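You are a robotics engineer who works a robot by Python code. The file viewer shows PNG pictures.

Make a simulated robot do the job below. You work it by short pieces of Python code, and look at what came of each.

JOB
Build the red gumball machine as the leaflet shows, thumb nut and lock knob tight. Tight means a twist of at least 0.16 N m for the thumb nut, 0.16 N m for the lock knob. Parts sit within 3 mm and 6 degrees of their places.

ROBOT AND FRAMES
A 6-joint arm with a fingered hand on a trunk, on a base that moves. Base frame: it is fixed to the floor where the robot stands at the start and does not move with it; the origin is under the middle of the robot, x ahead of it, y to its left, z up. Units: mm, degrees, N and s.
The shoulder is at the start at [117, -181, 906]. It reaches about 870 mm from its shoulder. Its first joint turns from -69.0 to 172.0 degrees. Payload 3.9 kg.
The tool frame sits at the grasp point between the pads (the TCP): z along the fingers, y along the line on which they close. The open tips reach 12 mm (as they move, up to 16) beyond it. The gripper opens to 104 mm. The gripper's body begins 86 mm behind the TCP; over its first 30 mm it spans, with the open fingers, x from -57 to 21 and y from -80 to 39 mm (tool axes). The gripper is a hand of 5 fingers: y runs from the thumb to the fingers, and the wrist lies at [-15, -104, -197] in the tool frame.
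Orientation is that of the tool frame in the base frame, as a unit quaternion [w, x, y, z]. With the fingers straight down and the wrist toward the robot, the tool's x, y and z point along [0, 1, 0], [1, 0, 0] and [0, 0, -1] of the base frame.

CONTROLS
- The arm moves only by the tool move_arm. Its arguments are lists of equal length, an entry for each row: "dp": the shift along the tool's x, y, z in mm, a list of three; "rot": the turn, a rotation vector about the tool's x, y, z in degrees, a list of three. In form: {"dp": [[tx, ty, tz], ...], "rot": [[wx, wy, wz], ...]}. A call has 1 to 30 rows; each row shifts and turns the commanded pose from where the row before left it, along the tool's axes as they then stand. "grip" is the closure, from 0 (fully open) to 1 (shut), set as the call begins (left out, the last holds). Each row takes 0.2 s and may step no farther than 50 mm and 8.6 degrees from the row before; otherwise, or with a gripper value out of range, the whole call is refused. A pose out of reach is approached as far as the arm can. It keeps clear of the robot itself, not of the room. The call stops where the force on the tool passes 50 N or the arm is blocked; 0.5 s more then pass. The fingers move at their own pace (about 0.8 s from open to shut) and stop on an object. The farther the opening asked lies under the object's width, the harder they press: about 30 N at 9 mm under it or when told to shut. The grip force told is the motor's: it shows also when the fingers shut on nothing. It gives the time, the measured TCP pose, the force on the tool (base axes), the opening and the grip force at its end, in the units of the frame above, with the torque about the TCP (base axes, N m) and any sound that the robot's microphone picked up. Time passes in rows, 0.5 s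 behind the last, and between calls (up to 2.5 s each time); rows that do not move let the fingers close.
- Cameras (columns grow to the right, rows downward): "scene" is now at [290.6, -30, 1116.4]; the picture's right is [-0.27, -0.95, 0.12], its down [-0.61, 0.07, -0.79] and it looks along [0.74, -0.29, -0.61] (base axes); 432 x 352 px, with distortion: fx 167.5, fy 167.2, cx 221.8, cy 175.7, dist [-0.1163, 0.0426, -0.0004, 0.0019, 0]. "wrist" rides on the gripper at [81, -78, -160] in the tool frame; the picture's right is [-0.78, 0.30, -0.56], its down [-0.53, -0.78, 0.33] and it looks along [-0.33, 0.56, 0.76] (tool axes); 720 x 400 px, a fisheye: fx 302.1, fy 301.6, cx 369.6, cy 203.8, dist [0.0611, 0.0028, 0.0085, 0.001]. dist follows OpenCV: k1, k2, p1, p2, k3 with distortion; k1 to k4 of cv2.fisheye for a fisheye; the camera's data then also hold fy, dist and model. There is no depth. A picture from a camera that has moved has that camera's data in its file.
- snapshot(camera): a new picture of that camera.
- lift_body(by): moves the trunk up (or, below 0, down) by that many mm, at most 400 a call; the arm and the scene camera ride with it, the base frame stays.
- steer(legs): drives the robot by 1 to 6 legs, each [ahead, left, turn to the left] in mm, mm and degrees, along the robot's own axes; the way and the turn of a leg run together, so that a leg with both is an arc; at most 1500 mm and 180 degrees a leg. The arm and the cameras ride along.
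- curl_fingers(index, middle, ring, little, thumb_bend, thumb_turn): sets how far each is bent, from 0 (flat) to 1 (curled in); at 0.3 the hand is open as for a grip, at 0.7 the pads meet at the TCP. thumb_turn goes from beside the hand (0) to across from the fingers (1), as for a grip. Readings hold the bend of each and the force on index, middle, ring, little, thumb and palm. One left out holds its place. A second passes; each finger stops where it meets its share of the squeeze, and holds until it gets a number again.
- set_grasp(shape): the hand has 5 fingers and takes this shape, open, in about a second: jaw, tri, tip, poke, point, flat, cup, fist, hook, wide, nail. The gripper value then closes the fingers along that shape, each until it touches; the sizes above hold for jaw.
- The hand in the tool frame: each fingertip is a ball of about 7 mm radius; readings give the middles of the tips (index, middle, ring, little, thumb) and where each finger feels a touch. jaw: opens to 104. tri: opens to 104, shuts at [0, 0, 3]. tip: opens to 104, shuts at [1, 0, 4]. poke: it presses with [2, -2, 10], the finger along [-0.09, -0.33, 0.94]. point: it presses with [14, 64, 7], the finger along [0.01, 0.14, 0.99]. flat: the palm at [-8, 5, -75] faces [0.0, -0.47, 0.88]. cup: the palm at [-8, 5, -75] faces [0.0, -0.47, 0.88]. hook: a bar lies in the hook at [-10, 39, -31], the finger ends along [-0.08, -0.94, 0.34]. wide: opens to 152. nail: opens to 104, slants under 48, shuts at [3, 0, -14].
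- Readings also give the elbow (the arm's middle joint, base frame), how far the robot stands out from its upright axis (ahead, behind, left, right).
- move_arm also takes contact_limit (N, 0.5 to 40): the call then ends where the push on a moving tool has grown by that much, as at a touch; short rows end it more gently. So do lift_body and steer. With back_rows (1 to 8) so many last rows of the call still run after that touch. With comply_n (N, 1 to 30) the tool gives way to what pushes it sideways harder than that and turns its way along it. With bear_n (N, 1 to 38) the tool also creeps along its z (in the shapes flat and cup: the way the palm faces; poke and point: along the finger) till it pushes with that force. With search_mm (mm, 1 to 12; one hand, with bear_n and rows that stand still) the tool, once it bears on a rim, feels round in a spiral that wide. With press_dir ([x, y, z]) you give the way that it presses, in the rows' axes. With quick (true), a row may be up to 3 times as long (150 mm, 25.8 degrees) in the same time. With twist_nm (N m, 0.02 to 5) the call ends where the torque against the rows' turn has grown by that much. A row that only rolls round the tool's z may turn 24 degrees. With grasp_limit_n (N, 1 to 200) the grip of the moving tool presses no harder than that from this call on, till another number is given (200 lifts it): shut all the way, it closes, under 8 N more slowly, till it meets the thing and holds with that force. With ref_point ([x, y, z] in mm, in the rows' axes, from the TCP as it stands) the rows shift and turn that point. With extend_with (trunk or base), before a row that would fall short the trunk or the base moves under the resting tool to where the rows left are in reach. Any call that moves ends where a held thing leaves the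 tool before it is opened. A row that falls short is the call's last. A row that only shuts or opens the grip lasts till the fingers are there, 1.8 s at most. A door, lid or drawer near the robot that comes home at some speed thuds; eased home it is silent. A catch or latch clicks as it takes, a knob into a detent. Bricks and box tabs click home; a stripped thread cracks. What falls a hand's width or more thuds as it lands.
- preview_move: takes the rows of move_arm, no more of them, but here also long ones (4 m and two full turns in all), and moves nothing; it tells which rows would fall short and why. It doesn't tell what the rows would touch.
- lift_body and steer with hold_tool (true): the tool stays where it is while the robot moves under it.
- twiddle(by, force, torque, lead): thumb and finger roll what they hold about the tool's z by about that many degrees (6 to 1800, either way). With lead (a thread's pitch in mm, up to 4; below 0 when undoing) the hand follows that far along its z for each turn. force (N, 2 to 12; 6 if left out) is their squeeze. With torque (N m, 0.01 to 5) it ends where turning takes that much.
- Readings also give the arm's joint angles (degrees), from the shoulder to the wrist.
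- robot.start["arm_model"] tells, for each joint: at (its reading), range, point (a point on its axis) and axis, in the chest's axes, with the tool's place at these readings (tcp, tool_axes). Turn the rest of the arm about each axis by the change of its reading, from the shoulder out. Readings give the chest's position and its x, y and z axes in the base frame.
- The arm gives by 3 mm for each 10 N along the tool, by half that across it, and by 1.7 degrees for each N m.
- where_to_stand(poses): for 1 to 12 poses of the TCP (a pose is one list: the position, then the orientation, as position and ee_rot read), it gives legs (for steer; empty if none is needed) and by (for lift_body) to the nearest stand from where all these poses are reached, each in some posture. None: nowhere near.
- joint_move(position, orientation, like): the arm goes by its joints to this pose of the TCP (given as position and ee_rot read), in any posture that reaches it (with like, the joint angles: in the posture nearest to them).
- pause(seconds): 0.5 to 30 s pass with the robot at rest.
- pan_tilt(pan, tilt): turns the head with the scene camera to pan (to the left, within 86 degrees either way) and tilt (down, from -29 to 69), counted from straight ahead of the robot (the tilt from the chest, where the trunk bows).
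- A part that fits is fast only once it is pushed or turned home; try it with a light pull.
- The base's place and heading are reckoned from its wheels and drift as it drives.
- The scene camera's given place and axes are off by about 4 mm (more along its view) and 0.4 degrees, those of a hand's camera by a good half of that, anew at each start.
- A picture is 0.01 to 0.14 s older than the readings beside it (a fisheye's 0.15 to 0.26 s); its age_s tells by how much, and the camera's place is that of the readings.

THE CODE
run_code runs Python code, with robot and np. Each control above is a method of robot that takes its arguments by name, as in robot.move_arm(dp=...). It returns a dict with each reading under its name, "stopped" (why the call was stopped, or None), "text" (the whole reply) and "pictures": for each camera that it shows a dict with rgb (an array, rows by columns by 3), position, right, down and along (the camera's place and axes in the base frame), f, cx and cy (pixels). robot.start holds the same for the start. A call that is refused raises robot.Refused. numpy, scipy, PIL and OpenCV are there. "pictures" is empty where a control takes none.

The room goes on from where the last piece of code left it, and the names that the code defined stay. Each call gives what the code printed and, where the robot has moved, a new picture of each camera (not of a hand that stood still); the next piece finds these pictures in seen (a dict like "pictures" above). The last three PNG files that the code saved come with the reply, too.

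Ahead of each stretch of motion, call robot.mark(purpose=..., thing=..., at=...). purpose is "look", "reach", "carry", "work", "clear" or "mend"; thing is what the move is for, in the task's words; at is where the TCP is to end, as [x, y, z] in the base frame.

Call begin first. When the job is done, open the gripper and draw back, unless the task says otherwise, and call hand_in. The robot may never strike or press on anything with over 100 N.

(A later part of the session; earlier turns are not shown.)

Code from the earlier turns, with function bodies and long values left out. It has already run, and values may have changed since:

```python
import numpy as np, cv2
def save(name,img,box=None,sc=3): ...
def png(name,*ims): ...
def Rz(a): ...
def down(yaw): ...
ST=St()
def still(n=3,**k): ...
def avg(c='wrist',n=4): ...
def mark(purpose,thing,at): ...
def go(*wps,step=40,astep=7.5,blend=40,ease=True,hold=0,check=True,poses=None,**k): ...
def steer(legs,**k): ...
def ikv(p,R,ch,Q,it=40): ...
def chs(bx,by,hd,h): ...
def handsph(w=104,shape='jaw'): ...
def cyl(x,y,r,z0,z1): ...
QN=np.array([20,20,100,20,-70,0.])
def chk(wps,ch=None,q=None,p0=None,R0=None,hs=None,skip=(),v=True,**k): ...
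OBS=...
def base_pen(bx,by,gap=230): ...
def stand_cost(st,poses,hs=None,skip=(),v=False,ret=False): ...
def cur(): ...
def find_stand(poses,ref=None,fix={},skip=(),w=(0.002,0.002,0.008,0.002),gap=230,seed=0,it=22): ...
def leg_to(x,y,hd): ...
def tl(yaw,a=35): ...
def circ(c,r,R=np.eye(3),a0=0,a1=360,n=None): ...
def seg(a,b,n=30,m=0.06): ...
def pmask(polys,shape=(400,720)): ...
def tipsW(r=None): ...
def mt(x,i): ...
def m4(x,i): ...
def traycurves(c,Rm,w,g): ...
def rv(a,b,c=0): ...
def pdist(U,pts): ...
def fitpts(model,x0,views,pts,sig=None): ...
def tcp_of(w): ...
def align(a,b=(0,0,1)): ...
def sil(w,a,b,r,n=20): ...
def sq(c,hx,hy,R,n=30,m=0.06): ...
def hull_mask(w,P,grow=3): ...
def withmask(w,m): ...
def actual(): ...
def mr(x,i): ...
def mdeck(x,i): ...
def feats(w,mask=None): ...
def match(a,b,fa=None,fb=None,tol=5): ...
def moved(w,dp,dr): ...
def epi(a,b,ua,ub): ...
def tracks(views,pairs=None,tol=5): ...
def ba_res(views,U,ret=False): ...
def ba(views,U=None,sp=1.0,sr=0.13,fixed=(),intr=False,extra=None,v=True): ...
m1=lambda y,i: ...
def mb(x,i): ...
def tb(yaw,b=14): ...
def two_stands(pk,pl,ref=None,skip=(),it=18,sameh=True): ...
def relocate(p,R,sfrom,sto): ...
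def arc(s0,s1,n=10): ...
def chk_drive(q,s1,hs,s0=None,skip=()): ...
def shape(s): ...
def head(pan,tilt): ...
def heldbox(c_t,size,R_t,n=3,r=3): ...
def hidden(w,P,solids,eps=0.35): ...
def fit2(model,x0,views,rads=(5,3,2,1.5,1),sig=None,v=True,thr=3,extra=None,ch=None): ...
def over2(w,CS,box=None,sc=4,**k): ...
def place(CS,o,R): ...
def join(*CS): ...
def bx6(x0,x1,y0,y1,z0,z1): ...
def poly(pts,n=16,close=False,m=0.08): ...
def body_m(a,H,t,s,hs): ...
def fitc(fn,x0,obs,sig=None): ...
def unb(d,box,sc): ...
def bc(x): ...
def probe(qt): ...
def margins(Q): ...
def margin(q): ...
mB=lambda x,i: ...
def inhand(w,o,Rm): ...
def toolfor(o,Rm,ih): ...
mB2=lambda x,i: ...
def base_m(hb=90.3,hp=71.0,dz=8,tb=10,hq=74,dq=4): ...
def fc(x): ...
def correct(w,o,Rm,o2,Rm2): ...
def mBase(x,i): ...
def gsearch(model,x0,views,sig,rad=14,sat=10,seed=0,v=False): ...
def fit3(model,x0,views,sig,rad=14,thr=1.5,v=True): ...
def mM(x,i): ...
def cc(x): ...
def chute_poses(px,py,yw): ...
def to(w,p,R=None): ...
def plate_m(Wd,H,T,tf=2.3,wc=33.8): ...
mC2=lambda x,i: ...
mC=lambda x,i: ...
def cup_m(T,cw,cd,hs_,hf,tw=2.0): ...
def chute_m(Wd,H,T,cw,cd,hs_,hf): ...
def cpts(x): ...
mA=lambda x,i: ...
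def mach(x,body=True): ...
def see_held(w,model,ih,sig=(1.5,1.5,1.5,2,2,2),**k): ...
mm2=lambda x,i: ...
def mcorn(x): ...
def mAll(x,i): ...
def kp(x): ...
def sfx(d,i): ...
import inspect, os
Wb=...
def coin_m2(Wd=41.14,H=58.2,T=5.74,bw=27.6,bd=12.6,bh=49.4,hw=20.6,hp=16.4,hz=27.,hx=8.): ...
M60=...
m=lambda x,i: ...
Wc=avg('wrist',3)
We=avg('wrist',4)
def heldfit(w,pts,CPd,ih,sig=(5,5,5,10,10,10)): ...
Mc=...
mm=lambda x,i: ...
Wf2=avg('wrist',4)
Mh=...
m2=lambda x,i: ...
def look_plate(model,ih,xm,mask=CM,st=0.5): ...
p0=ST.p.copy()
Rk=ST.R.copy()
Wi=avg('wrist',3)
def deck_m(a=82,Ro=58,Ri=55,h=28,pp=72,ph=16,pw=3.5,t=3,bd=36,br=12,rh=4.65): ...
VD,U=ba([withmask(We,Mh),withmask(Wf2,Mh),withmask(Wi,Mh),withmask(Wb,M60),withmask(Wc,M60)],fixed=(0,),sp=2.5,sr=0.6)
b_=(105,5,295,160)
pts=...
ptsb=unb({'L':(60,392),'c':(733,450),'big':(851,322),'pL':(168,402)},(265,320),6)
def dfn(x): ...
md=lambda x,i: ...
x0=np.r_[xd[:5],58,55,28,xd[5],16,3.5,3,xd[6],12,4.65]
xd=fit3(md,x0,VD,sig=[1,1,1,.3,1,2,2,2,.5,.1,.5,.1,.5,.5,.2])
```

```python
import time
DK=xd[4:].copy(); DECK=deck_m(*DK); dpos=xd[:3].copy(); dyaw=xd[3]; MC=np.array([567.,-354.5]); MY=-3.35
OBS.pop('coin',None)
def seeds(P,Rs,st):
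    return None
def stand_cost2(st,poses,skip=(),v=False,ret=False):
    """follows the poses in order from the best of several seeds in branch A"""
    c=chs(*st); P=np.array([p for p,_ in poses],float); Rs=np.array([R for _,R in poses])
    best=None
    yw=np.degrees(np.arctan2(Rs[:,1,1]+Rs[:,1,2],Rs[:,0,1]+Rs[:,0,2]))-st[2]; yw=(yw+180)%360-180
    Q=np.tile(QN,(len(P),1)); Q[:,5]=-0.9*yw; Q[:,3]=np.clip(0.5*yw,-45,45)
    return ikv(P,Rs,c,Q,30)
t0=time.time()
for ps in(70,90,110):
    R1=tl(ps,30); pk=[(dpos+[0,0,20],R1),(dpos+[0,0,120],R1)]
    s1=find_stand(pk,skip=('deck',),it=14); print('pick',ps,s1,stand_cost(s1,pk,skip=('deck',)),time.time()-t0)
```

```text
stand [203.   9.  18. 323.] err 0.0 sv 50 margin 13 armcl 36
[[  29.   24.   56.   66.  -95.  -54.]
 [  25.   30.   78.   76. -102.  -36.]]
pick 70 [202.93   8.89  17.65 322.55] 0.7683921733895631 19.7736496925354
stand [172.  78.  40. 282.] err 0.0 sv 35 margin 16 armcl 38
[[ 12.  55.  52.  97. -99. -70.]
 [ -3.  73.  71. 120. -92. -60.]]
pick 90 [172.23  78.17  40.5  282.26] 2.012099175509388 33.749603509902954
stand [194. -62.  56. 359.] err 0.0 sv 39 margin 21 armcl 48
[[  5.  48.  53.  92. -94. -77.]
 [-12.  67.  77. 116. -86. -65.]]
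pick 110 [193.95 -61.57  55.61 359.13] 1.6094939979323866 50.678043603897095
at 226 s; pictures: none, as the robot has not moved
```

```python
t0=time.time()
for ps in(70,90,110):
    R2=tl(ps-177.2,30); pl=[(np.r_[MC,1130],R2),(np.r_[MC,1010],R2),(np.r_[MC,895],R2)]
    s2=find_stand(pl,skip=('deck',),it=14); print('place',ps-177.2,s2,stand_cost(s2,pl,skip=('deck',)),time.time()-t0)
```

```text
stand [ 31. 254.  -7. 238.] err 0.0 sv 85 margin 15 armcl 99
[[  68.   25.   68.  -22. -100.   81.]
 [  52.   26.   73.  -18.  -93.   90.]
 [  41.   24.   68.  -18.  -80.   99.]]
place -107.19999999999999 [ 31.18 253.88  -6.66 237.64] 1.0089987097140588e-13 17.75403094291687
stand [ 23. 233. -10. 231.] err 0.0 sv 88 margin 17 armcl 99
[[ 68.  24.  75.  -8. -98.  66.]
 [ 51.  25.  80.  -5. -88.  73.]
 [ 40.  24.  76.  -6. -74.  80.]]
place -87.19999999999999 [ 23.46 233.13  -9.96 230.79] 1.134792084563064e-13 36.06553816795349
stand [ 42. 244. -11. 234.] err 0.0 sv 77 margin 19 armcl 99
[[ 65.  33.  80.  16. -96.  52.]
 [ 46.  35.  84.  19. -83.  59.]
 [ 35.  33.  80.  17. -68.  61.]]
place -67.19999999999999 [ 42.44 244.44 -10.8  234.18] 2.1000666463715755e-13 50.71681332588196
at 226 s; pictures: none, as the robot has not moved
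```

```python
t0=time.time()
for ps in(45,60,75):
    R1=tl(ps,30); R2=tl(ps-177.2,30)
    pk=[(dpos+[0,0,20],R1),(dpos+[0,0,120],R1),(np.r_[MC,1130],R2),(np.r_[MC,1010],R2),(np.r_[MC,895],R2)]
    s1=find_stand(pk,skip=('deck',),it=14,w=(0.0005,0.0005,0.002,0.0005)); print('both',ps,s1,stand_cost(s1,pk,skip=('deck',)),time.time()-t0)
```

```text
stand [215.   2. -15. 325.] err 2.5 sv 22 margin -29 armcl 43
[[  46.   -8.   32.   42.  -80.  -52.]
 [  39.   -9.   64.   40.  -99.  -36.]
 [  36.  -23.  107.  -79. -114.   84.]
 [  19.  -23.  105.  -73. -103.  101.]
 [   9.  -20.   95.  -66.  -94.  118.]]
both 45 [215.07   2.31 -15.19 324.85] 18.858261227497366 14.64952540397644
stand [182.  56. -20. 226.] err 16.1 sv 1 margin -19 armcl 98
[[  93.  -10.    2.   43.  -73.  -77.]
 [  67.  -11.   40.   43. -110.  -48.]
 [  59.  -17.  104.  -67. -115.   64.]
 [  39.  -20.  109.  -64. -106.   75.]
 [  24.  -19.  106.  -60.  -93.   88.]]
both 60 [181.71  56.14 -20.26 226.07] 24.509682609861372 28.68697953224182
stand [212.  57. -26. 202.] err 27.3 sv 7 margin -26 armcl 95
[[  97.  -16.    2.   40.  -82.  -90.]
 [  76.  -19.   29.   39. -115.  -60.]
 [  65.  -21.  112.  -60. -115.   46.]
 [  42.  -23.  120.  -58. -105.   52.]
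 [  23.  -23.  119.  -53.  -88.   63.]]
both 75 [211.87  57.24 -26.21 201.84] 31.64991968352448 49.13036370277405
at 226 s; pictures: none, as the robot has not moved
```

```python
t0=time.time()
for ps in(55,70):
    R1=tl(ps,30); R2=tl(ps-177.2,30)
    pk=[(dpos+[0,0,20],R1),(dpos+[0,0,120],R1)]; pl=[(np.r_[MC,1130],R2),(np.r_[MC,895],R2)]
    print(ps,two_stands(pk,pl,skip=('deck',),it=14),time.time()-t0)
```

```text
stand [119. 208.  26. 204.] err 0.0 sv 16 margin 15 armcl 52
[[  42.   56.   36.   88. -100.  -58.]
 [  32.   68.   56.  105. -100.  -42.]]
stand [119. 208. -30. 204.] err 0.0 sv 97 margin 8 armcl 99
[[  77.   -9.   67.  -47. -107.   83.]
 [  50.   -9.   72.  -47.  -89.   97.]]
55 (array([119.42, 207.64,  25.65, 204.03]), array([119.42, 207.64, -30.02, 204.03])) 26.538477659225464
stand [ 49.  46.  39. 183.] err 0.0 sv 22 margin 12 armcl 49
[[  42.   58.   42.   91. -101.  -54.]
 [  38.   68.   57.  104. -103.  -40.]]
stand [ 49.  46. -17. 183.] err 0.0 sv 108 margin -2 armcl 99
[[  76.  -15.   82.  -55. -115.   73.]
 [  44.  -17.   90.  -54.  -94.   87.]]
70 (array([ 48.65,  46.38,  39.22, 183.01]), array([ 48.65,  46.38, -17.34, 183.01])) 58.95476484298706
at 226 s; pictures: none, as the robot has not moved
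```

```python
from scipy.optimize import minimize
def refine(poses,s0,fix=(),skip=(),ref=None,w=(0.001,0.001,0.004,0.001),gap=230,n=260):
    s0=np.array(s0,float); free=[i for i in range(4) if i not in fix]; sc=np.array([50,50,10,40.])[free]; ref=s0 if ref is None else np.array(ref,float)
    def full(x): s=s0.copy(); s[free]+=x*sc; return s
    f=lambda x:(lambda s:stand_cost(s,poses,skip=skip)+base_pen(s[0],s[1],gap)/5+np.linalg.norm((s-ref)*w)+max(0,s[3]-400)/5)(full(x))
    r=minimize(f,np.zeros(len(free)),method='Nelder-Mead',options=dict(maxfev=n,initial_simplex=np.r_[np.zeros((1,len(free))),np.eye(len(free))]))
    s=full(r.x); c=stand_cost(s,poses,skip=skip,v=True); print('  cost %.2f'%c); return s
for ps in(50,60,70):
    R1=tl(ps,30); R2=tl(ps-177.2,30)
    pk=[(dpos+[0,0,20],R1),(dpos+[0,0,100],R1)]; pl=[(np.r_[MC,1130],R2),(np.r_[MC,895],R2)]
    print('==',ps); refine(pk,[190,20,15,230],fix=(3,),skip=('deck',)); refine(pk,[190,20,15,300],fix=(),skip=('deck',)); refine(pl,[40,240,-8,230],fix=(3,),ref=[190,20,15,230])
```

```text
== 50
stand [169. 147.  16. 230.] err 0.0 sv 55 margin 26 armcl 31
[[ 25.  47.  69.  90. -88. -37.]
 [ 24.  55.  80.  98. -89. -27.]]
  cost 0.56
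stand [182.  24.  13. 310.] err 0.0 sv 62 margin 25 armcl 35
[[ 26.  23.  64.  67. -84. -39.]
 [ 24.  28.  80.  71. -90. -25.]]
  cost 0.00
stand [ 13. 160. -23. 230.] err 0.0 sv 55 margin 14 armcl 99
[[  84.   -9.   37.  -48. -101.  107.]
 [  62.   -9.   38.  -50.  -85.  122.]]
  cost 0.00
== 60
stand [150.  87.  17. 230.] err 0.0 sv 55 margin 14 armcl 31
[[  35.   37.   64.   79.  -97.  -42.]
 [  35.   43.   76.   86. -101.  -30.]]
  cost 0.51
stand [190.  20.  15. 300.] err 0.0 sv 59 margin 18 armcl 37
[[ 28.  24.  62.  68. -91. -44.]
 [ 26.  29.  79.  74. -97. -31.]]
  cost 0.00
stand [ 20. 149. -22. 230.] err 0.0 sv 79 margin 14 armcl 99
[[  77.   -9.   54.  -46. -101.   93.]
 [  53.   -9.   54.  -48.  -83.  108.]]
  cost 0.00
== 70
stand [181. 107.  21. 230.] err 0.0 sv 55 margin 14 armcl 35
[[  26.   46.   69.   89. -100.  -47.]
 [  26.   54.   79.   98. -101.  -37.]]
  cost 0.00
stand [197.  20.  19. 301.] err 0.0 sv 55 margin 14 armcl 35
[[  27.   28.   61.   70.  -96.  -51.]
 [  25.   33.   77.   78. -101.  -37.]]
  cost 0.00
stand [ 24. 133. -22. 230.] err 0.0 sv 96 margin 14 armcl 99
[[  73.   -9.   65.  -43. -101.   82.]
 [  48.   -9.   66.  -44.  -80.   96.]]
  cost 0.00
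at 226 s; pictures: none, as the robot has not moved
```

```python
def handwide(w=152):
    S=[(-14,-105,-197,50),(-14,-85,-170,45),(-14,-65,-143,40),(81,-78,-160,22),(50,-78,-160,22)]
    for x in(-40,-17,6): S+=[(x,-40,-112,19),(x,-15,-98,17),(x,8,-85,16),(x,24,-72,15)]
    S+=[(4,-40,-88,19)]; a=w/2+7; f=(w-104)/48; dz=-16*f**1.5
    for x,z in[(6,3),(-11,4),(-28,0),(-43,-19)]:
        m=np.array([x+2,26,-68]); pip=np.array([x+1,55+10*f,-35-10*f+z-3]); tip=np.array([x,a,z+dz])
        S+=[tuple((m+pip)/2)+(10,),tuple(pip)+(10,),tuple((pip+tip)/2)+(8,),tuple(tip)+(7,)]
    b=np.array([4,-40,-85]); k=np.array([2,-54-12*f,-38-8*f]); t=np.array([0,-a,2+dz])
    S+=[tuple((b+k)/2)+(15,),tuple(k)+(12,),tuple((k+t)/2)+(9,),tuple(t)+(7,)]
    return np.array(S,float)
OBS['rod']=cyl(MC[0],MC[1],4,740,1082)
ps=55; R1=tl(ps,30); R2=tl(ps-177.2,30); sD=np.array([165,150,18,230.]); sR=np.array([38,237,-8,230.])
pre=dpos+[0,0,105]
pr,Rr1=relocate(pre,R1,sD,cur()); print(pr)
up=ST.p+[-3,0,45]
wps=[(up,ST.R),(up+[-15,25,30],down(5)),(np.array([520,-130,935.]),tl(20,15)),(pr,Rr1)]
c=chk(wps[:2],hs=handsph(34),skip=('body',)); c=chk(wps,hs=handwide(),skip=('body',)); chk_drive(c['q'],sD,handwide())
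c=chk([(dpos+[0,0,20],R1)],ch=chs(*sD),q=c['q'],p0=pre,R0=R1,hs=handwide(),skip=('deck',))
def heldplate(R,c,a,yaw,n=5,r=5,zs=(0,)):
    g=np.array([[u,v,z] for u in np.linspace(-a,a,n) for v in np.linspace(-a,a,n) if abs(u)==a or abs(v)==a for z in zs])@Rz(yaw).T+c
    return np.c_[g@R,np.full(len(g),r)]
hsd=np.r_[handwide(123),heldplate(R1,[0,0,-26],85,dyaw,7,6)]
pu=dpos+[0,0,200]
c=chk([(pu,R1)],ch=chs(*sD),q=c['q'],p0=dpos+[0,0,60],R0=R1,hs=hsd,skip=('deck',)); chk_drive(c['q'],sR,hsd,s0=sD,skip=('deck',))
p3,R3=relocate(pu,R1,sD,sR); print(p3)
wps2=[(np.array([600,-180,1080.]),tl(-30,30)),(np.array([585,-220,1150.]),tl(-80,30)),(np.r_[MC+[0,20],1150],R2)]
c=chk(wps2,ch=chs(*sR),q=c['q'],p0=p3,R0=R3,hs=hsd,skip=('deck',))
c=chk([(np.r_[MC,1130],R2),(np.r_[MC,895],R2)],ch=chs(*sR),q=c['q'],p0=wps2[-1][0],R0=R2,hs=handwide(123),skip=('deck',))
```

```text
[ 405.82 -250.89  856.47]
err 0.0 sv 51 margin 22 dq 11 q [ 29.  57.  94.  64. -80.  -9.] {'rod': (11, 12), 'table': (106, 25), 'wheel': (137, 21), 'leaflet': (138, 31)}
err 0.0 sv 53 margin 19 dq 11 q [ 27.  55.  76.  98. -94. -31.] {'rod': (-10, 23), 'wheel': (77, 29), 'table': (108, 25), 'leaflet': (124, 33)}
drive {'rod': (-51, 0), 'body': (-5, 37), 'deck': (71, 29), 'wheel': (77, 29)} basepen 0
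err 0.0 sv 50 margin 22 dq 4 q [ 27.  48.  64.  90. -92. -43.] {'table': (24, 29), 'body': (34, 47), 'rod': (41, 45), 'lid': (58, 21)}
err 0.0 sv 48 margin 18 dq 7 q [ 31.  63.  82. 106. -97. -22.] {'rod': (29, 69), 'lid': (38, 61), 'table': (39, 38), 'wheel': (43, 39)}
drive {'rod': (-27, 1), 'body': (49, 53), 'wheel': (144, 48), 'lid': (146, 61)} basepen 0
[ 406.87 -250.64  951.47]
err 0.0 sv 48 margin 4 dq 12 q [  75.   16.   62.  -38. -107.   90.] {'rod': (34, 61), 'body': (49, 59), 'wheel': (144, 52), 'leaflet': (149, 44)}
err 0.0 sv 85 margin 8 dq 5 q [ 47.  17.  63. -30. -89. 110.] {'body': (7, 29), 'rod': (18, 15), 'leaflet': (123, 21), 'table': (137, 29)}
at 226 s; pictures: none, as the robot has not moved
```

```python
for pm,Rm1 in[((470,-170,935),tl(10,15)),((480,-130,930),tl(15,20)),((470,-150,900),tl(15,25))]:
    wps=[(up,ST.R),(up+[-25,30,25],down(2)),(np.array(pm,float),Rm1)]
    c=chk(wps,hs=handsph(60),skip=('body',)); chk_drive(c['q'],sD,handwide())
    p3,R3=relocate(pm,Rm1,cur(),sD); print(p3)
    c=chk([(pre,R1),(dpos+[0,0,20],R1)],ch=chs(*sD),q=c['q'],p0=p3,R0=R3,hs=handwide(),skip=('deck',)); qg=c['q']
print('---- back')
for pu,Ru in[((715,-60,1000),tl(10,30)),((720,-60,1060),tl(-10,30)),((730,-70,1130),tl(-30,30))]:
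    c=chk([(dpos+[0,0,90],R1),(np.array(pu,float),Ru)],ch=chs(*sD),q=qg,p0=dpos+[0,0,60],R0=R1,hs=hsd,skip=('deck',)); chk_drive(c['q'],sR,hsd,s0=sD,skip=('deck',))
    p3,R3=relocate(pu,Ru,sD,sR); print(p3)
    c=chk([(np.array([540,-270,1130.]),tl(-85,30)),(np.r_[MC+[0,20],1130],R2)],ch=chs(*sR),q=c['q'],p0=p3,R0=R3,hs=hsd,skip=('deck',))
```

```text
err 0.0 sv 45 margin 22 dq 13 q [ 22.  54. 112.  73. -81.   9.] {'rod': (7, 23), 'table': (103, 25), 'leaflet': (135, 31), 'wheel': (136, 21)}
drive {'rod': (96, 0), 'body': (97, 42), 'lid': (158, 29), 'deck': (158, 29)} basepen 0
[732.36 -25.71 935.  ]
err 0.0 sv 47 margin 22 dq 12 q [ 27.  48.  64.  90. -92. -43.] {'table': (24, 29), 'body': (34, 47), 'rod': (44, 45), 'lid': (58, 21)}
err 0.0 sv 47 margin 22 dq 13 q [ 26.  46. 110.  74. -87.   7.] {'rod': (7, 23), 'table': (103, 25), 'leaflet': (135, 31), 'wheel': (136, 21)}
drive {'body': (81, 42), 'rod': (107, 0), 'wheel': (146, 42), 'lid': (150, 29)} basepen 0
[723.74  14.61 930.  ]
err 0.0 sv 50 margin 22 dq 10 q [ 27.  48.  64.  90. -92. -43.] {'table': (24, 29), 'body': (34, 47), 'rod': (47, 45), 'lid': (58, 21)}
err 0.0 sv 47 margin 22 dq 13 q [ 22.  50. 104.  82. -81.   2.] {'rod': (7, 23), 'table': (103, 25), 'wheel': (106, 29), 'leaflet': (135, 31)}
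drive {'rod': (71, 0), 'body': (86, 42), 'lid': (118, 29), 'deck': (118, 29)} basepen 0
[723.56  -7.75 900.  ]
err 0.0 sv 50 margin 22 dq 9 q [ 27.  48.  64.  90. -92. -43.] {'table': (24, 29), 'body': (34, 47), 'rod': (47, 45), 'lid': (58, 21)}
---- back
err 124.4 sv 5 margin 22 dq 36 q [ -3. 105. 120.  91. -36.  57.] {'rod': (29, 70), 'lid': (38, 61), 'table': (39, 38), 'wheel': (43, 39)}
drive {'rod': (95, 31), 'body': (111, 61), 'lid': (197, 52), 'wheel': (202, 52)} basepen 0
[ 440.28 -192.85 1000.  ]
err 146.1 sv 7 margin 0 dq 38 q [-33. 147.  88. 105. -59. 156.] {'rod': (5, 52), 'body': (107, 61), 'leaflet': (108, 44), 'posts': (172, 48)}
err 154.8 sv 2 margin 13 dq 33 q [ 17.  89. 131.  74. -75.  81.] {'rod': (22, 70), 'lid': (38, 61), 'table': (39, 38), 'wheel': (43, 39)}
drive {'rod': (92, 61), 'body': (153, 61), 'wheel': (232, 44), 'lid': (232, 44)} basepen 0
[ 444.77 -195.04 1060.  ]
err 144.5 sv 3 margin 0 dq 37 q [  72.   16.   64.  -38. -107.   91.] {'rod': (11, 52), 'body': (88, 61), 'wheel': (108, 61), 'leaflet': (135, 44)}
err 140.5 sv 1 margin 3 dq 32 q [  49.   56.  130.   48. -112.   79.] {'rod': (21, 70), 'lid': (38, 61), 'table': (39, 38), 'wheel': (43, 39)}
drive {'rod': (97, 66), 'body': (143, 66), 'wheel': (232, 66), 'table': (267, 66)} basepen 0
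[ 449.38 -208.41 1130.  ]
err 108.5 sv 2 margin 0 dq 48 q [-33. 147.  88. 105. -59. 156.] {'rod': (17, 52), 'leaflet': (108, 44), 'body': (149, 52), 'posts': (172, 48)}
at 226 s; pictures: none, as the robot has not moved
```

```python
for pu,Ru in[((770,-30,930),tl(40,30)),((790,-10,960),tl(25,30)),((760,0,960),tl(35,30))]:
    c=chk([(dpos+[0,0,90],R1),(np.array(pu,float),Ru)],ch=chs(*sD),q=qg,p0=dpos+[0,0,60],R0=R1,hs=hsd,skip=('deck',)); chk_drive(c['q'],sR,hsd,s0=sD,skip=('deck',))
    p3,R3=relocate(pu,Ru,sD,sR); print(p3)
    c=chk([(np.array([590,-160,1070.]),tl(-45,30)),(np.array([580,-225,1128.]),tl(-90,30)),(np.r_[MC+[0,20],1128],R2)],ch=chs(*sR),q=c['q'],p0=p3,R0=R3,hs=hsd,skip=('deck',))
```

```text
err 0.0 sv 53 margin 22 dq 7 q [ 35.  47.  88.  84. -90.  -3.] {'lid': (38, 61), 'table': (39, 38), 'wheel': (43, 39), 'rod': (47, 69)}
drive {'rod': (13, 0), 'body': (28, 55), 'lid': (118, 52), 'wheel': (123, 40)} basepen 0
[ 502.86 -190.    930.  ]
err 0.0 sv 65 margin 5 dq 11 q [  72.   16.   64.  -37. -107.   91.] {'rod': (15, 52), 'body': (28, 55), 'wheel': (123, 50), 'leaflet': (133, 44)}
err 0.0 sv 53 margin 22 dq 10 q [ 34.  46.  97.  74. -84.  16.] {'lid': (38, 61), 'table': (39, 38), 'wheel': (43, 39), 'rod': (47, 69)}
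drive {'rod': (54, 0), 'body': (58, 55), 'lid': (148, 48), 'wheel': (153, 45)} basepen 0
[ 529.61 -180.79  960.  ]
err 0.0 sv 67 margin 5 dq 11 q [  72.   16.   64.  -37. -107.   91.] {'rod': (15, 61), 'body': (58, 55), 'leaflet': (133, 44), 'wheel': (153, 41)}
err 0.0 sv 53 margin 22 dq 8 q [ 33.  48.  99.  81. -87.  10.] {'lid': (38, 61), 'table': (39, 38), 'wheel': (43, 39), 'rod': (47, 69)}
drive {'body': (58, 55), 'rod': (59, 0), 'lid': (148, 52), 'wheel': (153, 45)} basepen 0
[ 507.03 -158.65  960.  ]
err 0.0 sv 64 margin 5 dq 11 q [  72.   16.   64.  -37. -107.   91.] {'rod': (14, 52), 'body': (58, 55), 'leaflet': (133, 44), 'wheel': (154, 58)}
at 226 s; pictures: none, as the robot has not moved
```

```python
pm=np.array([470,-165,930.]); Rm1=tl(12,18)
up=ST.p+[-2,0,32]
mark('clear','coin plate',up+[-30,25,35])
still(1,grip=0.69)
go((up,ST.R),(up+[-30,25,35],down(0)),step=22,blend=12)
Wj=avg('wrist',3); save('a.png',Wj,(170,130,430,380),4)
```

```text
t 228.0 stop None | p [ 498.8 -346.   862.6] err [0.8 0.2 0.2] rerr [ 0.14  0.16 -0.18] | F [0.6, 0.2, -1.3] M [-0.01, -0.01, 0.01] | w 31.1 gf 0.0 [0.0, 0.0, 0.0, 0.1, 0.0, 0.0] | q [44.1, 38.9, 0.0, 69.7, 40.3, -90.3, -18.8]
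   > mean force: [0.6, 0.11, -0.28]
   > joints allow a turn about the tool's z of: [120.0, -30.0]
t 229.5 stop None | p [ 464.4 -320.1  930.6] err [-1.6  1.1  1.2] rerr [ 0.08  0.08 -0.32] | F [0.6, -0.3, 0.0] M [0.02, 0.02, 0.04] | w 31.1 gf 0.0 [0.0, 0.0, 0.1, 0.0, 0.0, 0.1] | q [20.6, 62.5, 0.0, 99.2, 64.7, -73.0, 0.7]
   > joints allow a turn about the tool's z of: [100.0, -60.0]
at 230 s; pictures: scene, wrist, a.png
```

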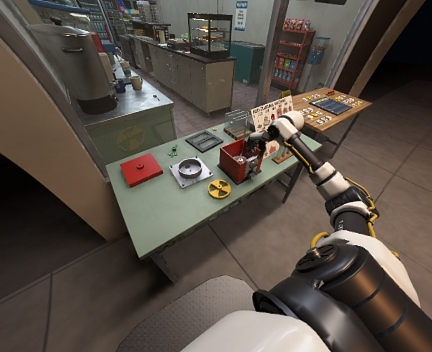

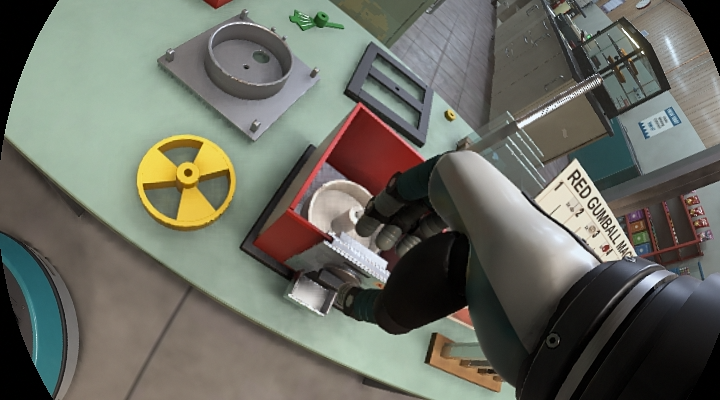

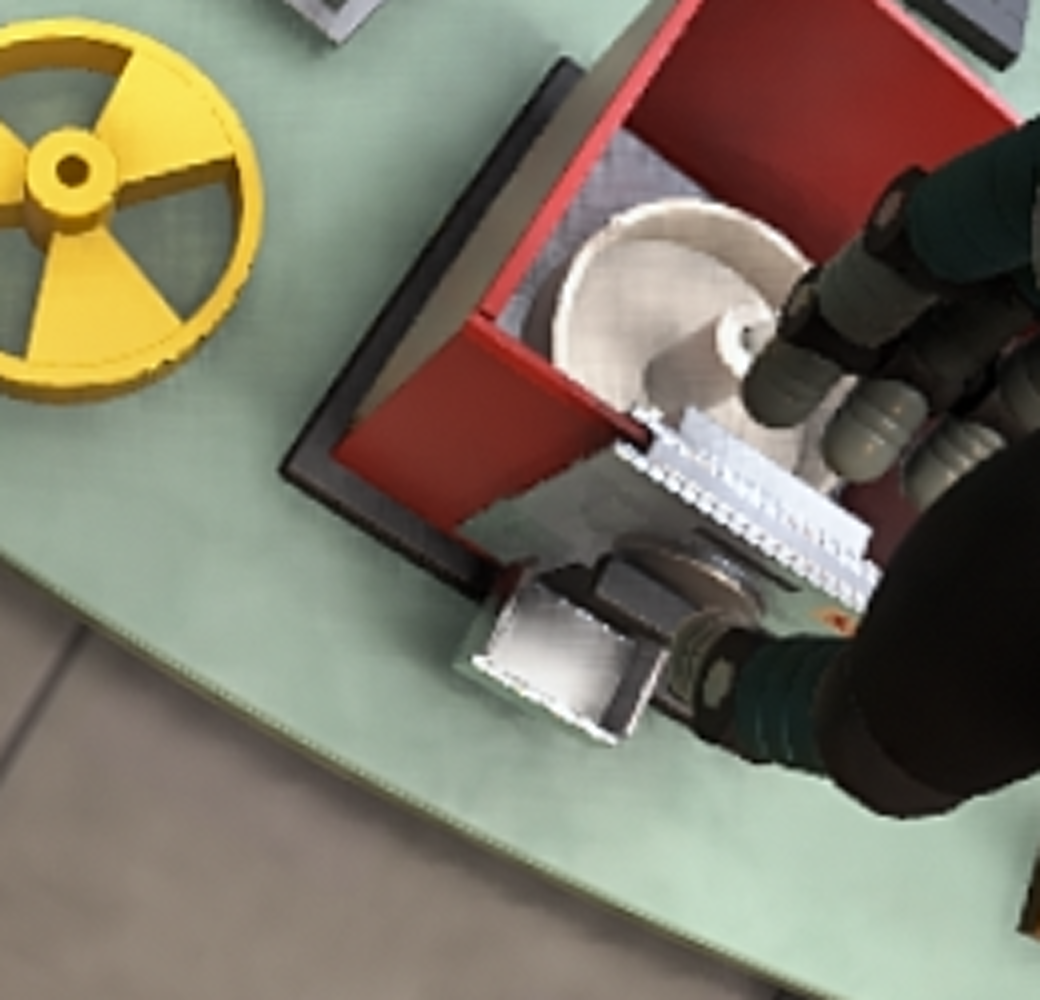

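```python
mark('reach','deck',pre)
go((pm,Rm1),grip=0)
Wk=avg('wrist',3)
shape('wide')
steer([leg_to(*sD[:3])])
Wl=avg('wrist',3)
c=chk([(pre,R1)],hs=handwide(),skip=('deck',))
go((pre,R1))
Wm=avg('wrist',3); print(ST.r['fingertips'],ST.r['width'])
save('a.png',Wl,sc=2); save('b.png',Wm,sc=2)
```

```text
t 231.8 stop None | p [ 469.5 -163.3  930.7] err [-0.5  1.7  0.7] rerr [ 0.15  0.   -0.5 ] | F [0.2, 0.2, 0.0] M [-0.01, 0.0, -0.02] | w 103.0 gf 0.0 [0.1, 0.1, 0.0, 0.0, 0.0, 0.1] | q [22.3, 53.6, 0.0, 110.0, 76.2, -80.7, 7.4]
   > joints allow a turn about the tool's z of: [50.0, -60.0]
t 234.7 stop None | p [730.5 -23.8 931.5] err [0. 0. 0.] rerr [0. 0. 0.] | F [0.6, 0.4, 0.2] M [-0.01, 0.02, 0.01] | w 152.0 gf 0.2 [0.0, 0.1, 0.1, 0.1, 0.0, 0.1] | q [22.2, 53.8, 0.0, 110.1, 76.4, -80.6, 7.4]
   base [164.7, 148.3, 17.5] chest [157.2, 145.6, 1178.7] out [588.0, 317.0, 284.0, 526.0]
err 0.0 sv 53 margin 20 dq 10 q [ 28.  54.  76.  97. -95. -31.] {'rod': (44, 45), 'body': (80, 37), 'lid': (97, 29), 'table': (109, 29)}
t 236.1 stop None | p [ 711.4 -127.8  857.5] err [ 1.1  -1.21  1.03] rerr [ 0.17 -0.03  0.12] | F [0.6, 0.2, 0.0] M [0.02, -0.01, 0.01] | w 152.0 gf 0.1 [0.1, 0.0, 0.0, 0.0, 0.0, 0.1] | q [27.4, 54.5, 0.0, 75.6, 96.8, -94.7, -31.5]
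   > joints allow a turn about the tool's z of: [90.0, -20.0]
[[6.4, 82.7, -13.9], [-11.2, 83.4, -14.4], [-28.1, 84.3, -16.6], [-46.5, 78.3, -37.6], [-0.9, -84.1, -15.3]] 152.0
at 236 s; pictures: scene, wrist, a.png, b.png
```

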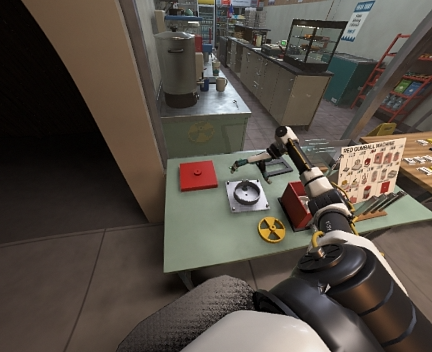

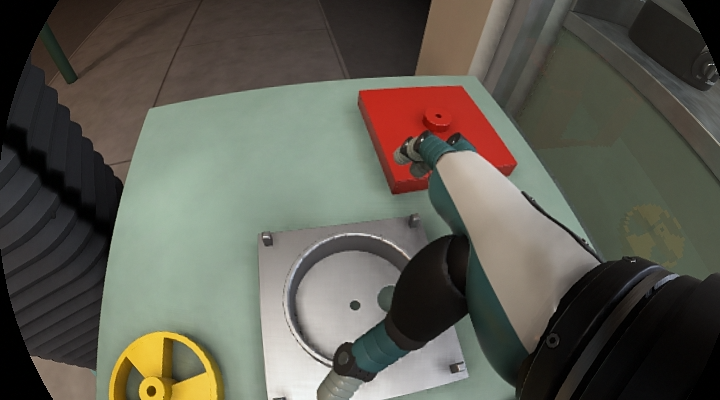

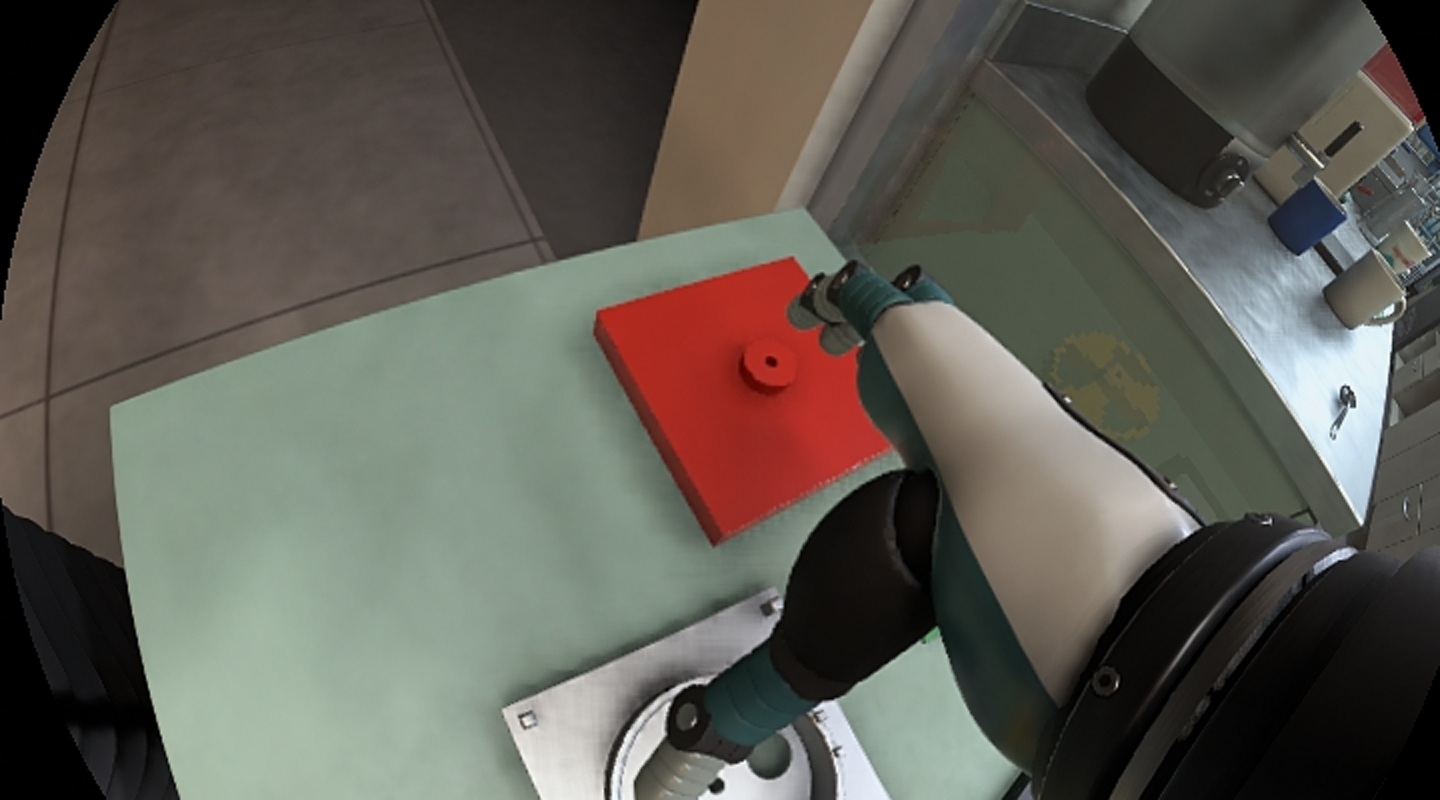

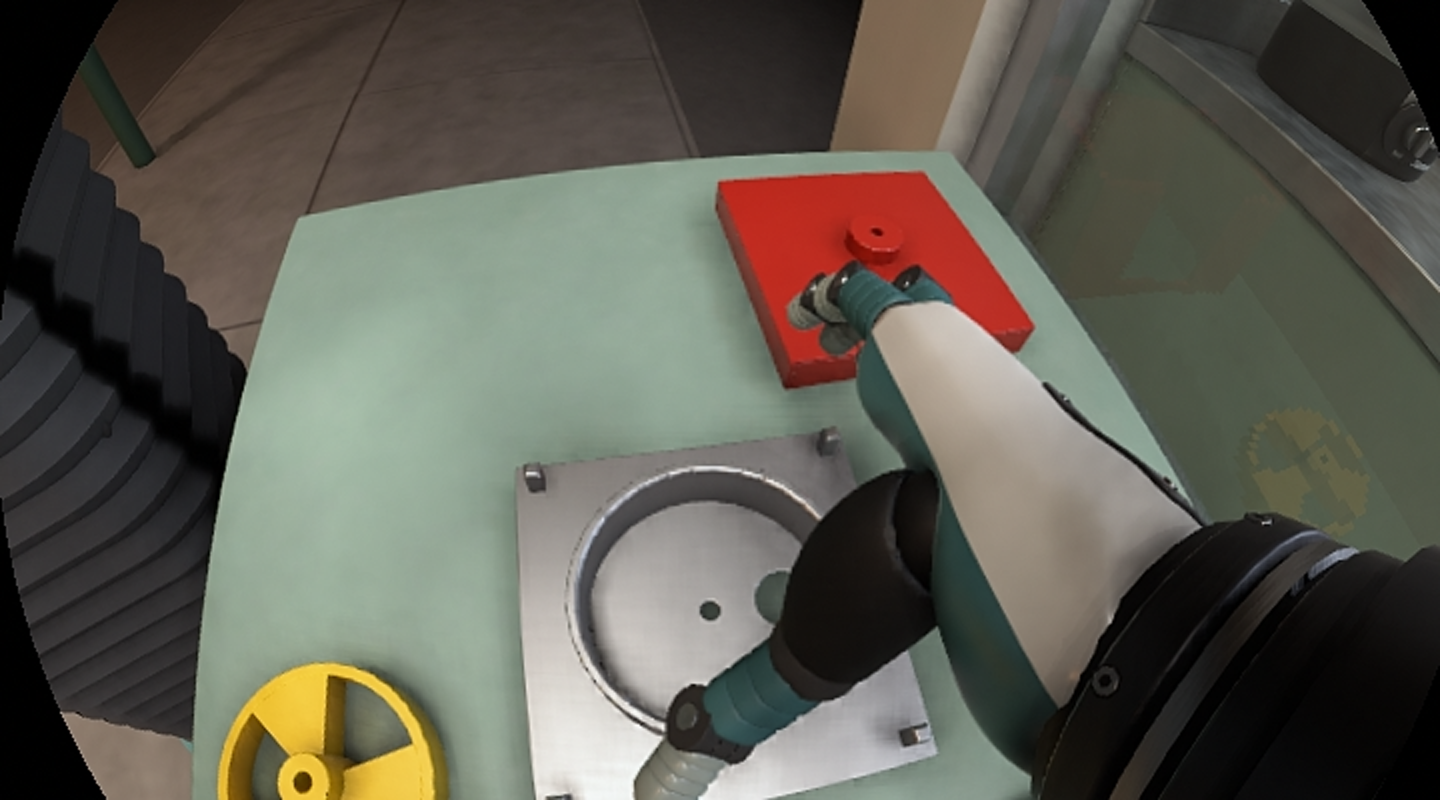

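```python
WIDEM=pmask([[(315,400),(316,388),(332,365),(334,345),(352,338),(384,316),(394,278),(412,252),(445,232),(428,195),(428,178),(408,178),(391,160),(400,137),(425,128),(460,128),(478,150),(530,195),(600,255),(720,280),(720,400),(510,400),(480,370),(465,322),(418,354),(378,380),(350,400)]])
Wm['mask']=WIDEM; Wl['mask']=WIDEM
def posed(x): return x[:3],rv(x[4],x[5])@Rz(x[3])
def fit_on(model,x0,views,sig=(4,4,4,1,.5,.5),**k):
    x0=np.r_[x0,np.zeros(6-len(x0))]; f=lambda x,i:place(model,*posed(x)); x=fit3(f,x0,views,sig=sig,**k); return x,f(x,0)
xq,CSq=fit_on(DECK,np.r_[dpos,dyaw],[Wm])
png('a.png',over2(Wm,CSq,(245,200,480,400),5))
```

```text
x [ 710.3  -128.71  752.38   -6.4    -0.06   -0.3 ] 
 sd [0.1  0.14 0.35 0.09 0.24 0.27] n [171] mad [0.22]
box (245, 200, 480, 400) sc 5
at 236 s; pictures: a.png
```

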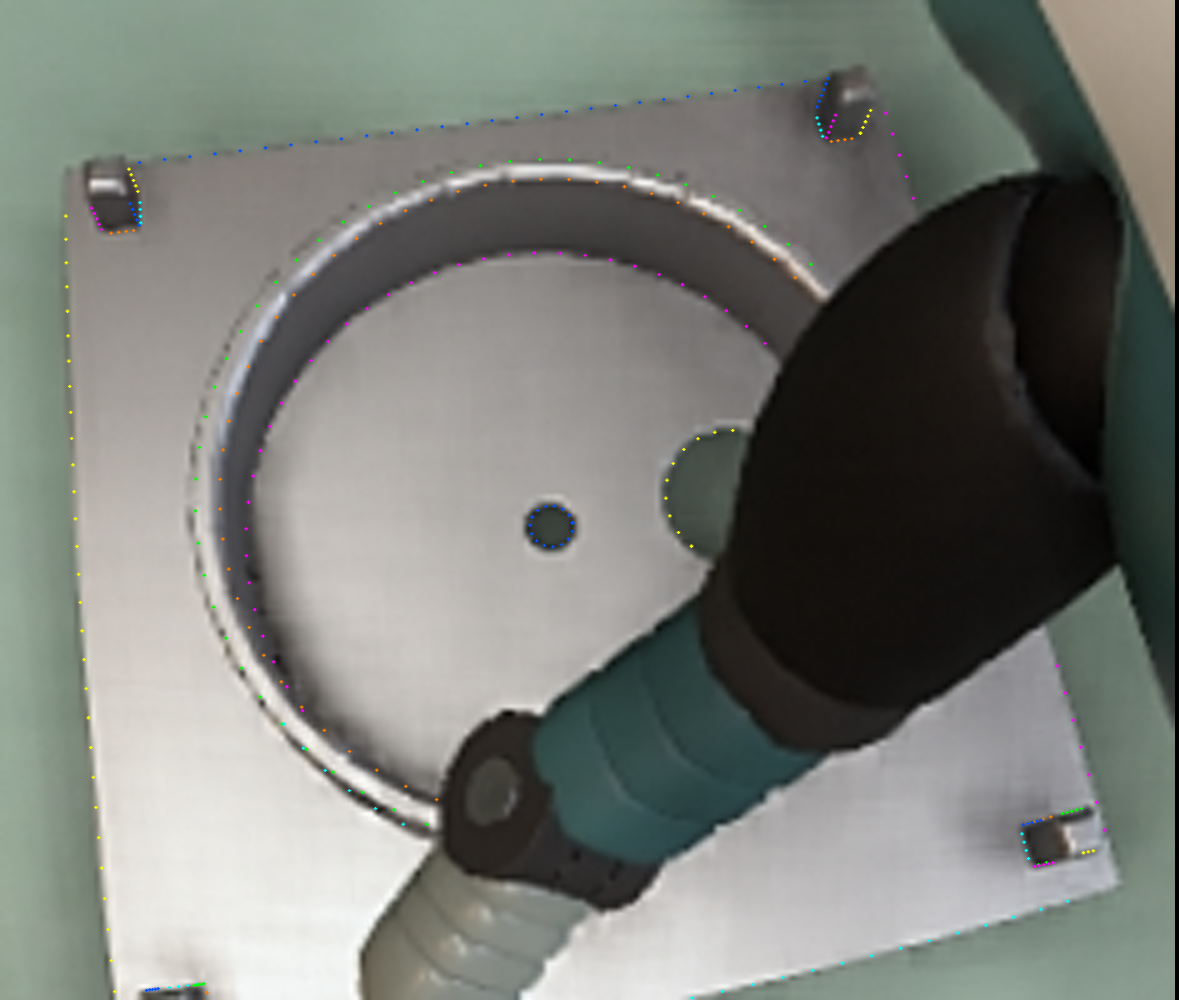

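```python
G=xq[:3]+down(ps)@np.array([2,0.7,0])+[0,0,18]
mark('reach','deck',G)
pg=to(Wm,G)
go((pg+[0,0,8],R1),grip=0.08,step=28)
Wn=avg('wrist',3); Wn['mask']=cv2.dilate(WIDEM,np.ones((15,15),np.uint8))
xq2,CSq=fit_on(DECK,xq,[Wn],sig=(2,2,4,.5,.5,.5))
o_,R_=posed(xq2); ih_=inhand(Wn,o_,R_); tp_=(np.array(ST.r['fingertips'])-ih_[0])@ih_[1]; print(ST.r['fingertips']); print(np.c_[tp_,np.hypot(tp_[:,0],tp_[:,1])],'tcp',-ih_[0]@ih_[1])
png('a.png',over2(Wn,CSq,(190,110,540,400),4))
```

```text
t 237.4 stop None | p [ 708.7 -129.5  777.9] err [ 0.95 -2.72 -0.59] rerr [-0.02 -0.08 -0.08] | F [-0.3, 0.3, 0.7] M [0.03, 0.04, -0.03] | w 140.0 gf 0.1 [0.0, 0.1, 0.0, 0.0, 0.0, 0.0] | q [27.6, 47.5, 0.0, 65.4, 89.3, -92.9, -41.7]
   > joints allow a turn about the tool's z of: [110.0, -20.0]
x [ 709.94 -129.    749.88   -6.73    0.93   -1.05] 
 sd [0.1  0.17 0.28 0.11 0.23 0.23] n [116] mad [0.16]
[[4.9, 76.0, -9.1], [-10.8, 77.0, -8.4], [-26.9, 76.9, -11.6], [-45.1, 73.9, -33.0], [-0.3, -77.5, -9.4]]
[[ 36.67  67.46  36.35  76.78]
 [ 48.66  61.91  27.79  78.75]
 [ 62.21  54.36  22.41  82.61]
 [ 84.24  39.33  31.75  92.97]
 [-32.05 -69.89  37.56  76.89]] tcp [ 0.2   0.53 27.79]
box (190, 110, 540, 400) sc 4
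at 237 s; pictures: scene, wrist, a.png
```

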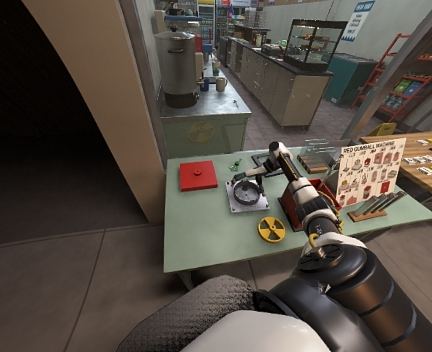

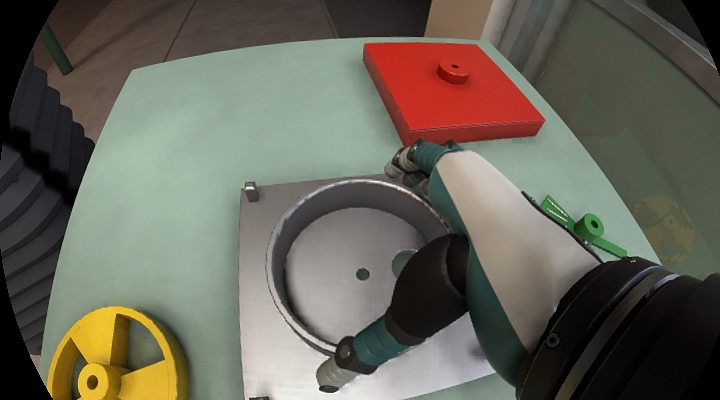

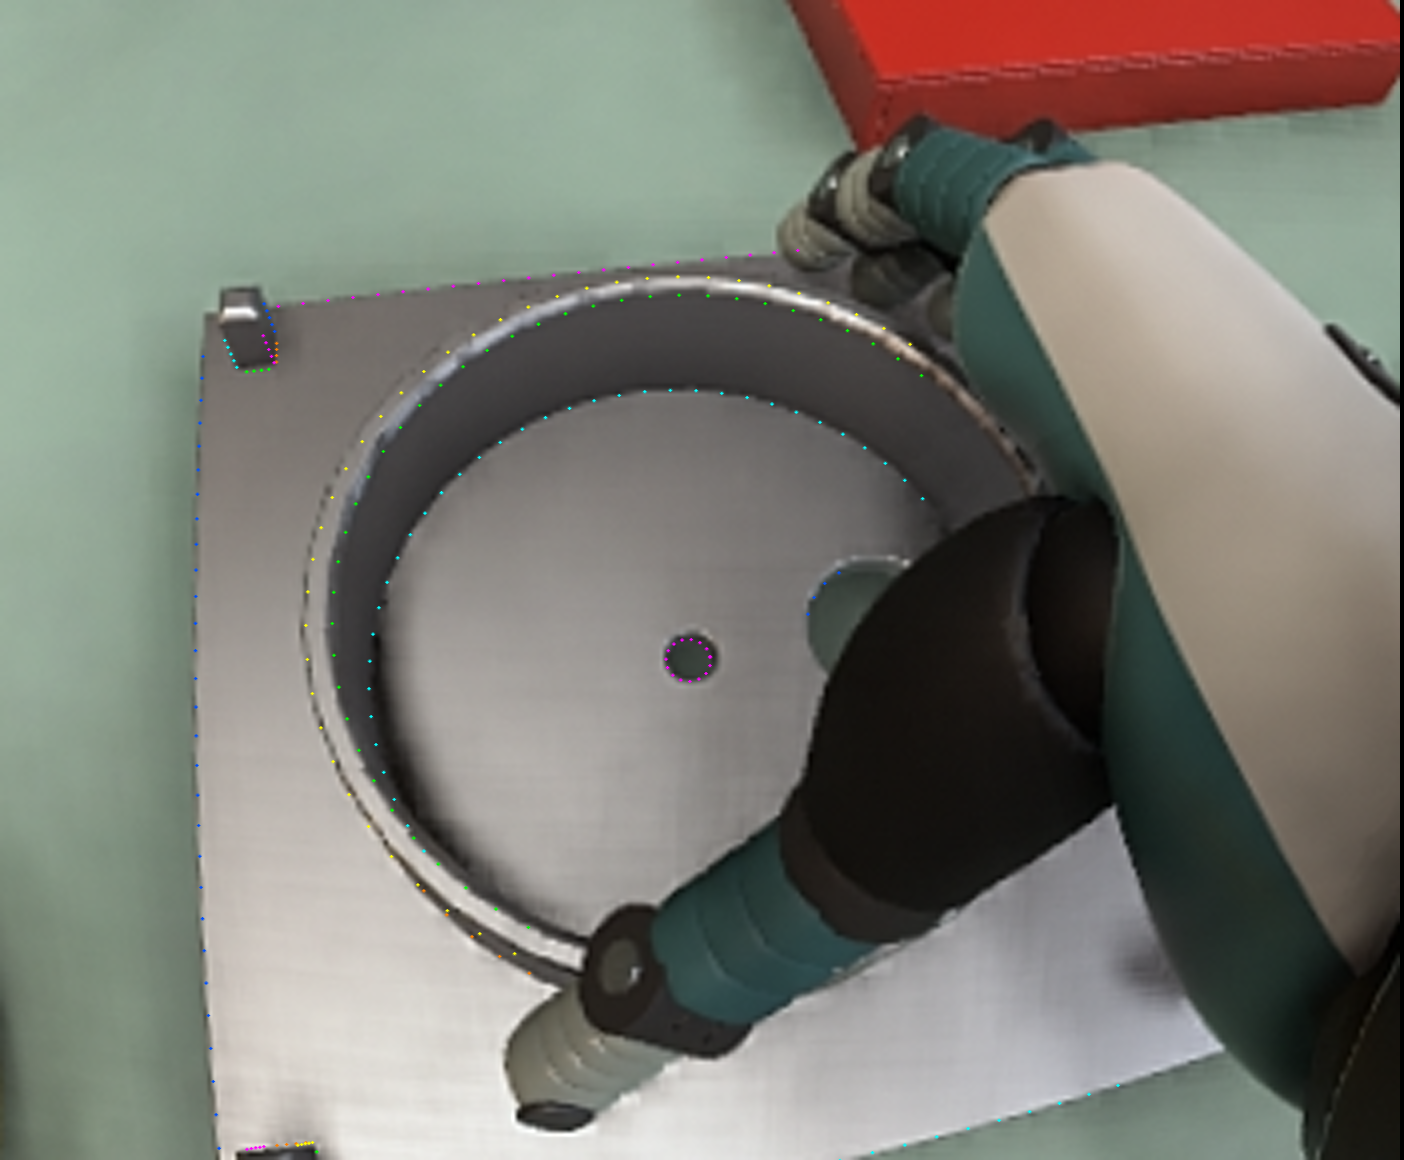

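```python
go((ST.p+[0,0,-7.5],R1),step=8,contact_limit=4)
still(1,grip=1,grasp_limit_n=28); still(1)
print(ST.r['fingertips'])
Wo=avg('wrist',3); save('a.png',Wo,(190,110,540,400),4)
```

```text
t 238.1 stop None | p [ 708.2 -127.8  772.3] err [ 0.45 -1.02  1.31] rerr [-0.1   0.06 -0.04] | F [0.9, -0.6, 1.0] M [-0.07, 0.04, 0.03] | w 140.0 gf 0.1 [0.0, 0.0, 0.0, 0.0, 1.0, 0.0] | q [27.8, 46.8, 0.0, 64.4, 88.4, -92.8, -42.5]
   > touch: [-, -, -, -, [-2.7, -60.2, -19.5]]
   > joints allow a turn about the tool's z of: [110.0, -20.0]
t 239.2 stop None | p [ 709.2 -126.8  773.3] err [ 1.45 -0.02  2.31] rerr [ 0.04 -0.36  0.02] | F [2.2, 1.7, 2.4] M [0.11, -0.11, -0.07] | w 126.3 gf 5.8 [3.5, 1.3, 2.4, 0.0, 3.4, 0.1] | q [27.9, 46.8, 0.0, 64.3, 88.6, -92.6, -42.7]
   > mean force: [0.88, 0.39, 1.86]
   > touch: [[7.3, 61.3, -13.7], [-10.4, 60.6, 1.3], [-30.8, 69.1, 4.1], -, [0.5, -62.8, -18.4]]
   > joints allow a turn about the tool's z of: [110.0, -20.0]
t 240.0 stop None | p [ 709.9 -126.8  773.9] err [ 2.15 -0.02  2.91] rerr [ 0.38 -0.47  0.04] | F [1.3, -0.1, 3.7] M [0.31, -0.26, 0.0] | w 121.3 gf 12.4 [8.8, 4.3, 4.1, 0.0, 13.7, 0.0] | q [27.9, 46.9, 0.0, 64.2, 88.9, -92.6, -43.0]
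   > mean force: [1.56, 0.64, 3.25]
   > touch: [[7.3, 62.4, -12.5], [-9.9, 60.1, 0.2], [-29.5, 67.1, 4.0], -, [0.8, -62.9, -14.4]]
   > joints allow a turn about the tool's z of: [110.0, -20.0]
[[5.4, 67.6, -3.5], [-10.6, 65.3, 1.1], [-26.9, 63.2, -1.3], [-42.0, 54.6, -18.0], [0.1, -70.0, -3.6]]
at 240 s; pictures: scene, wrist, a.png
```

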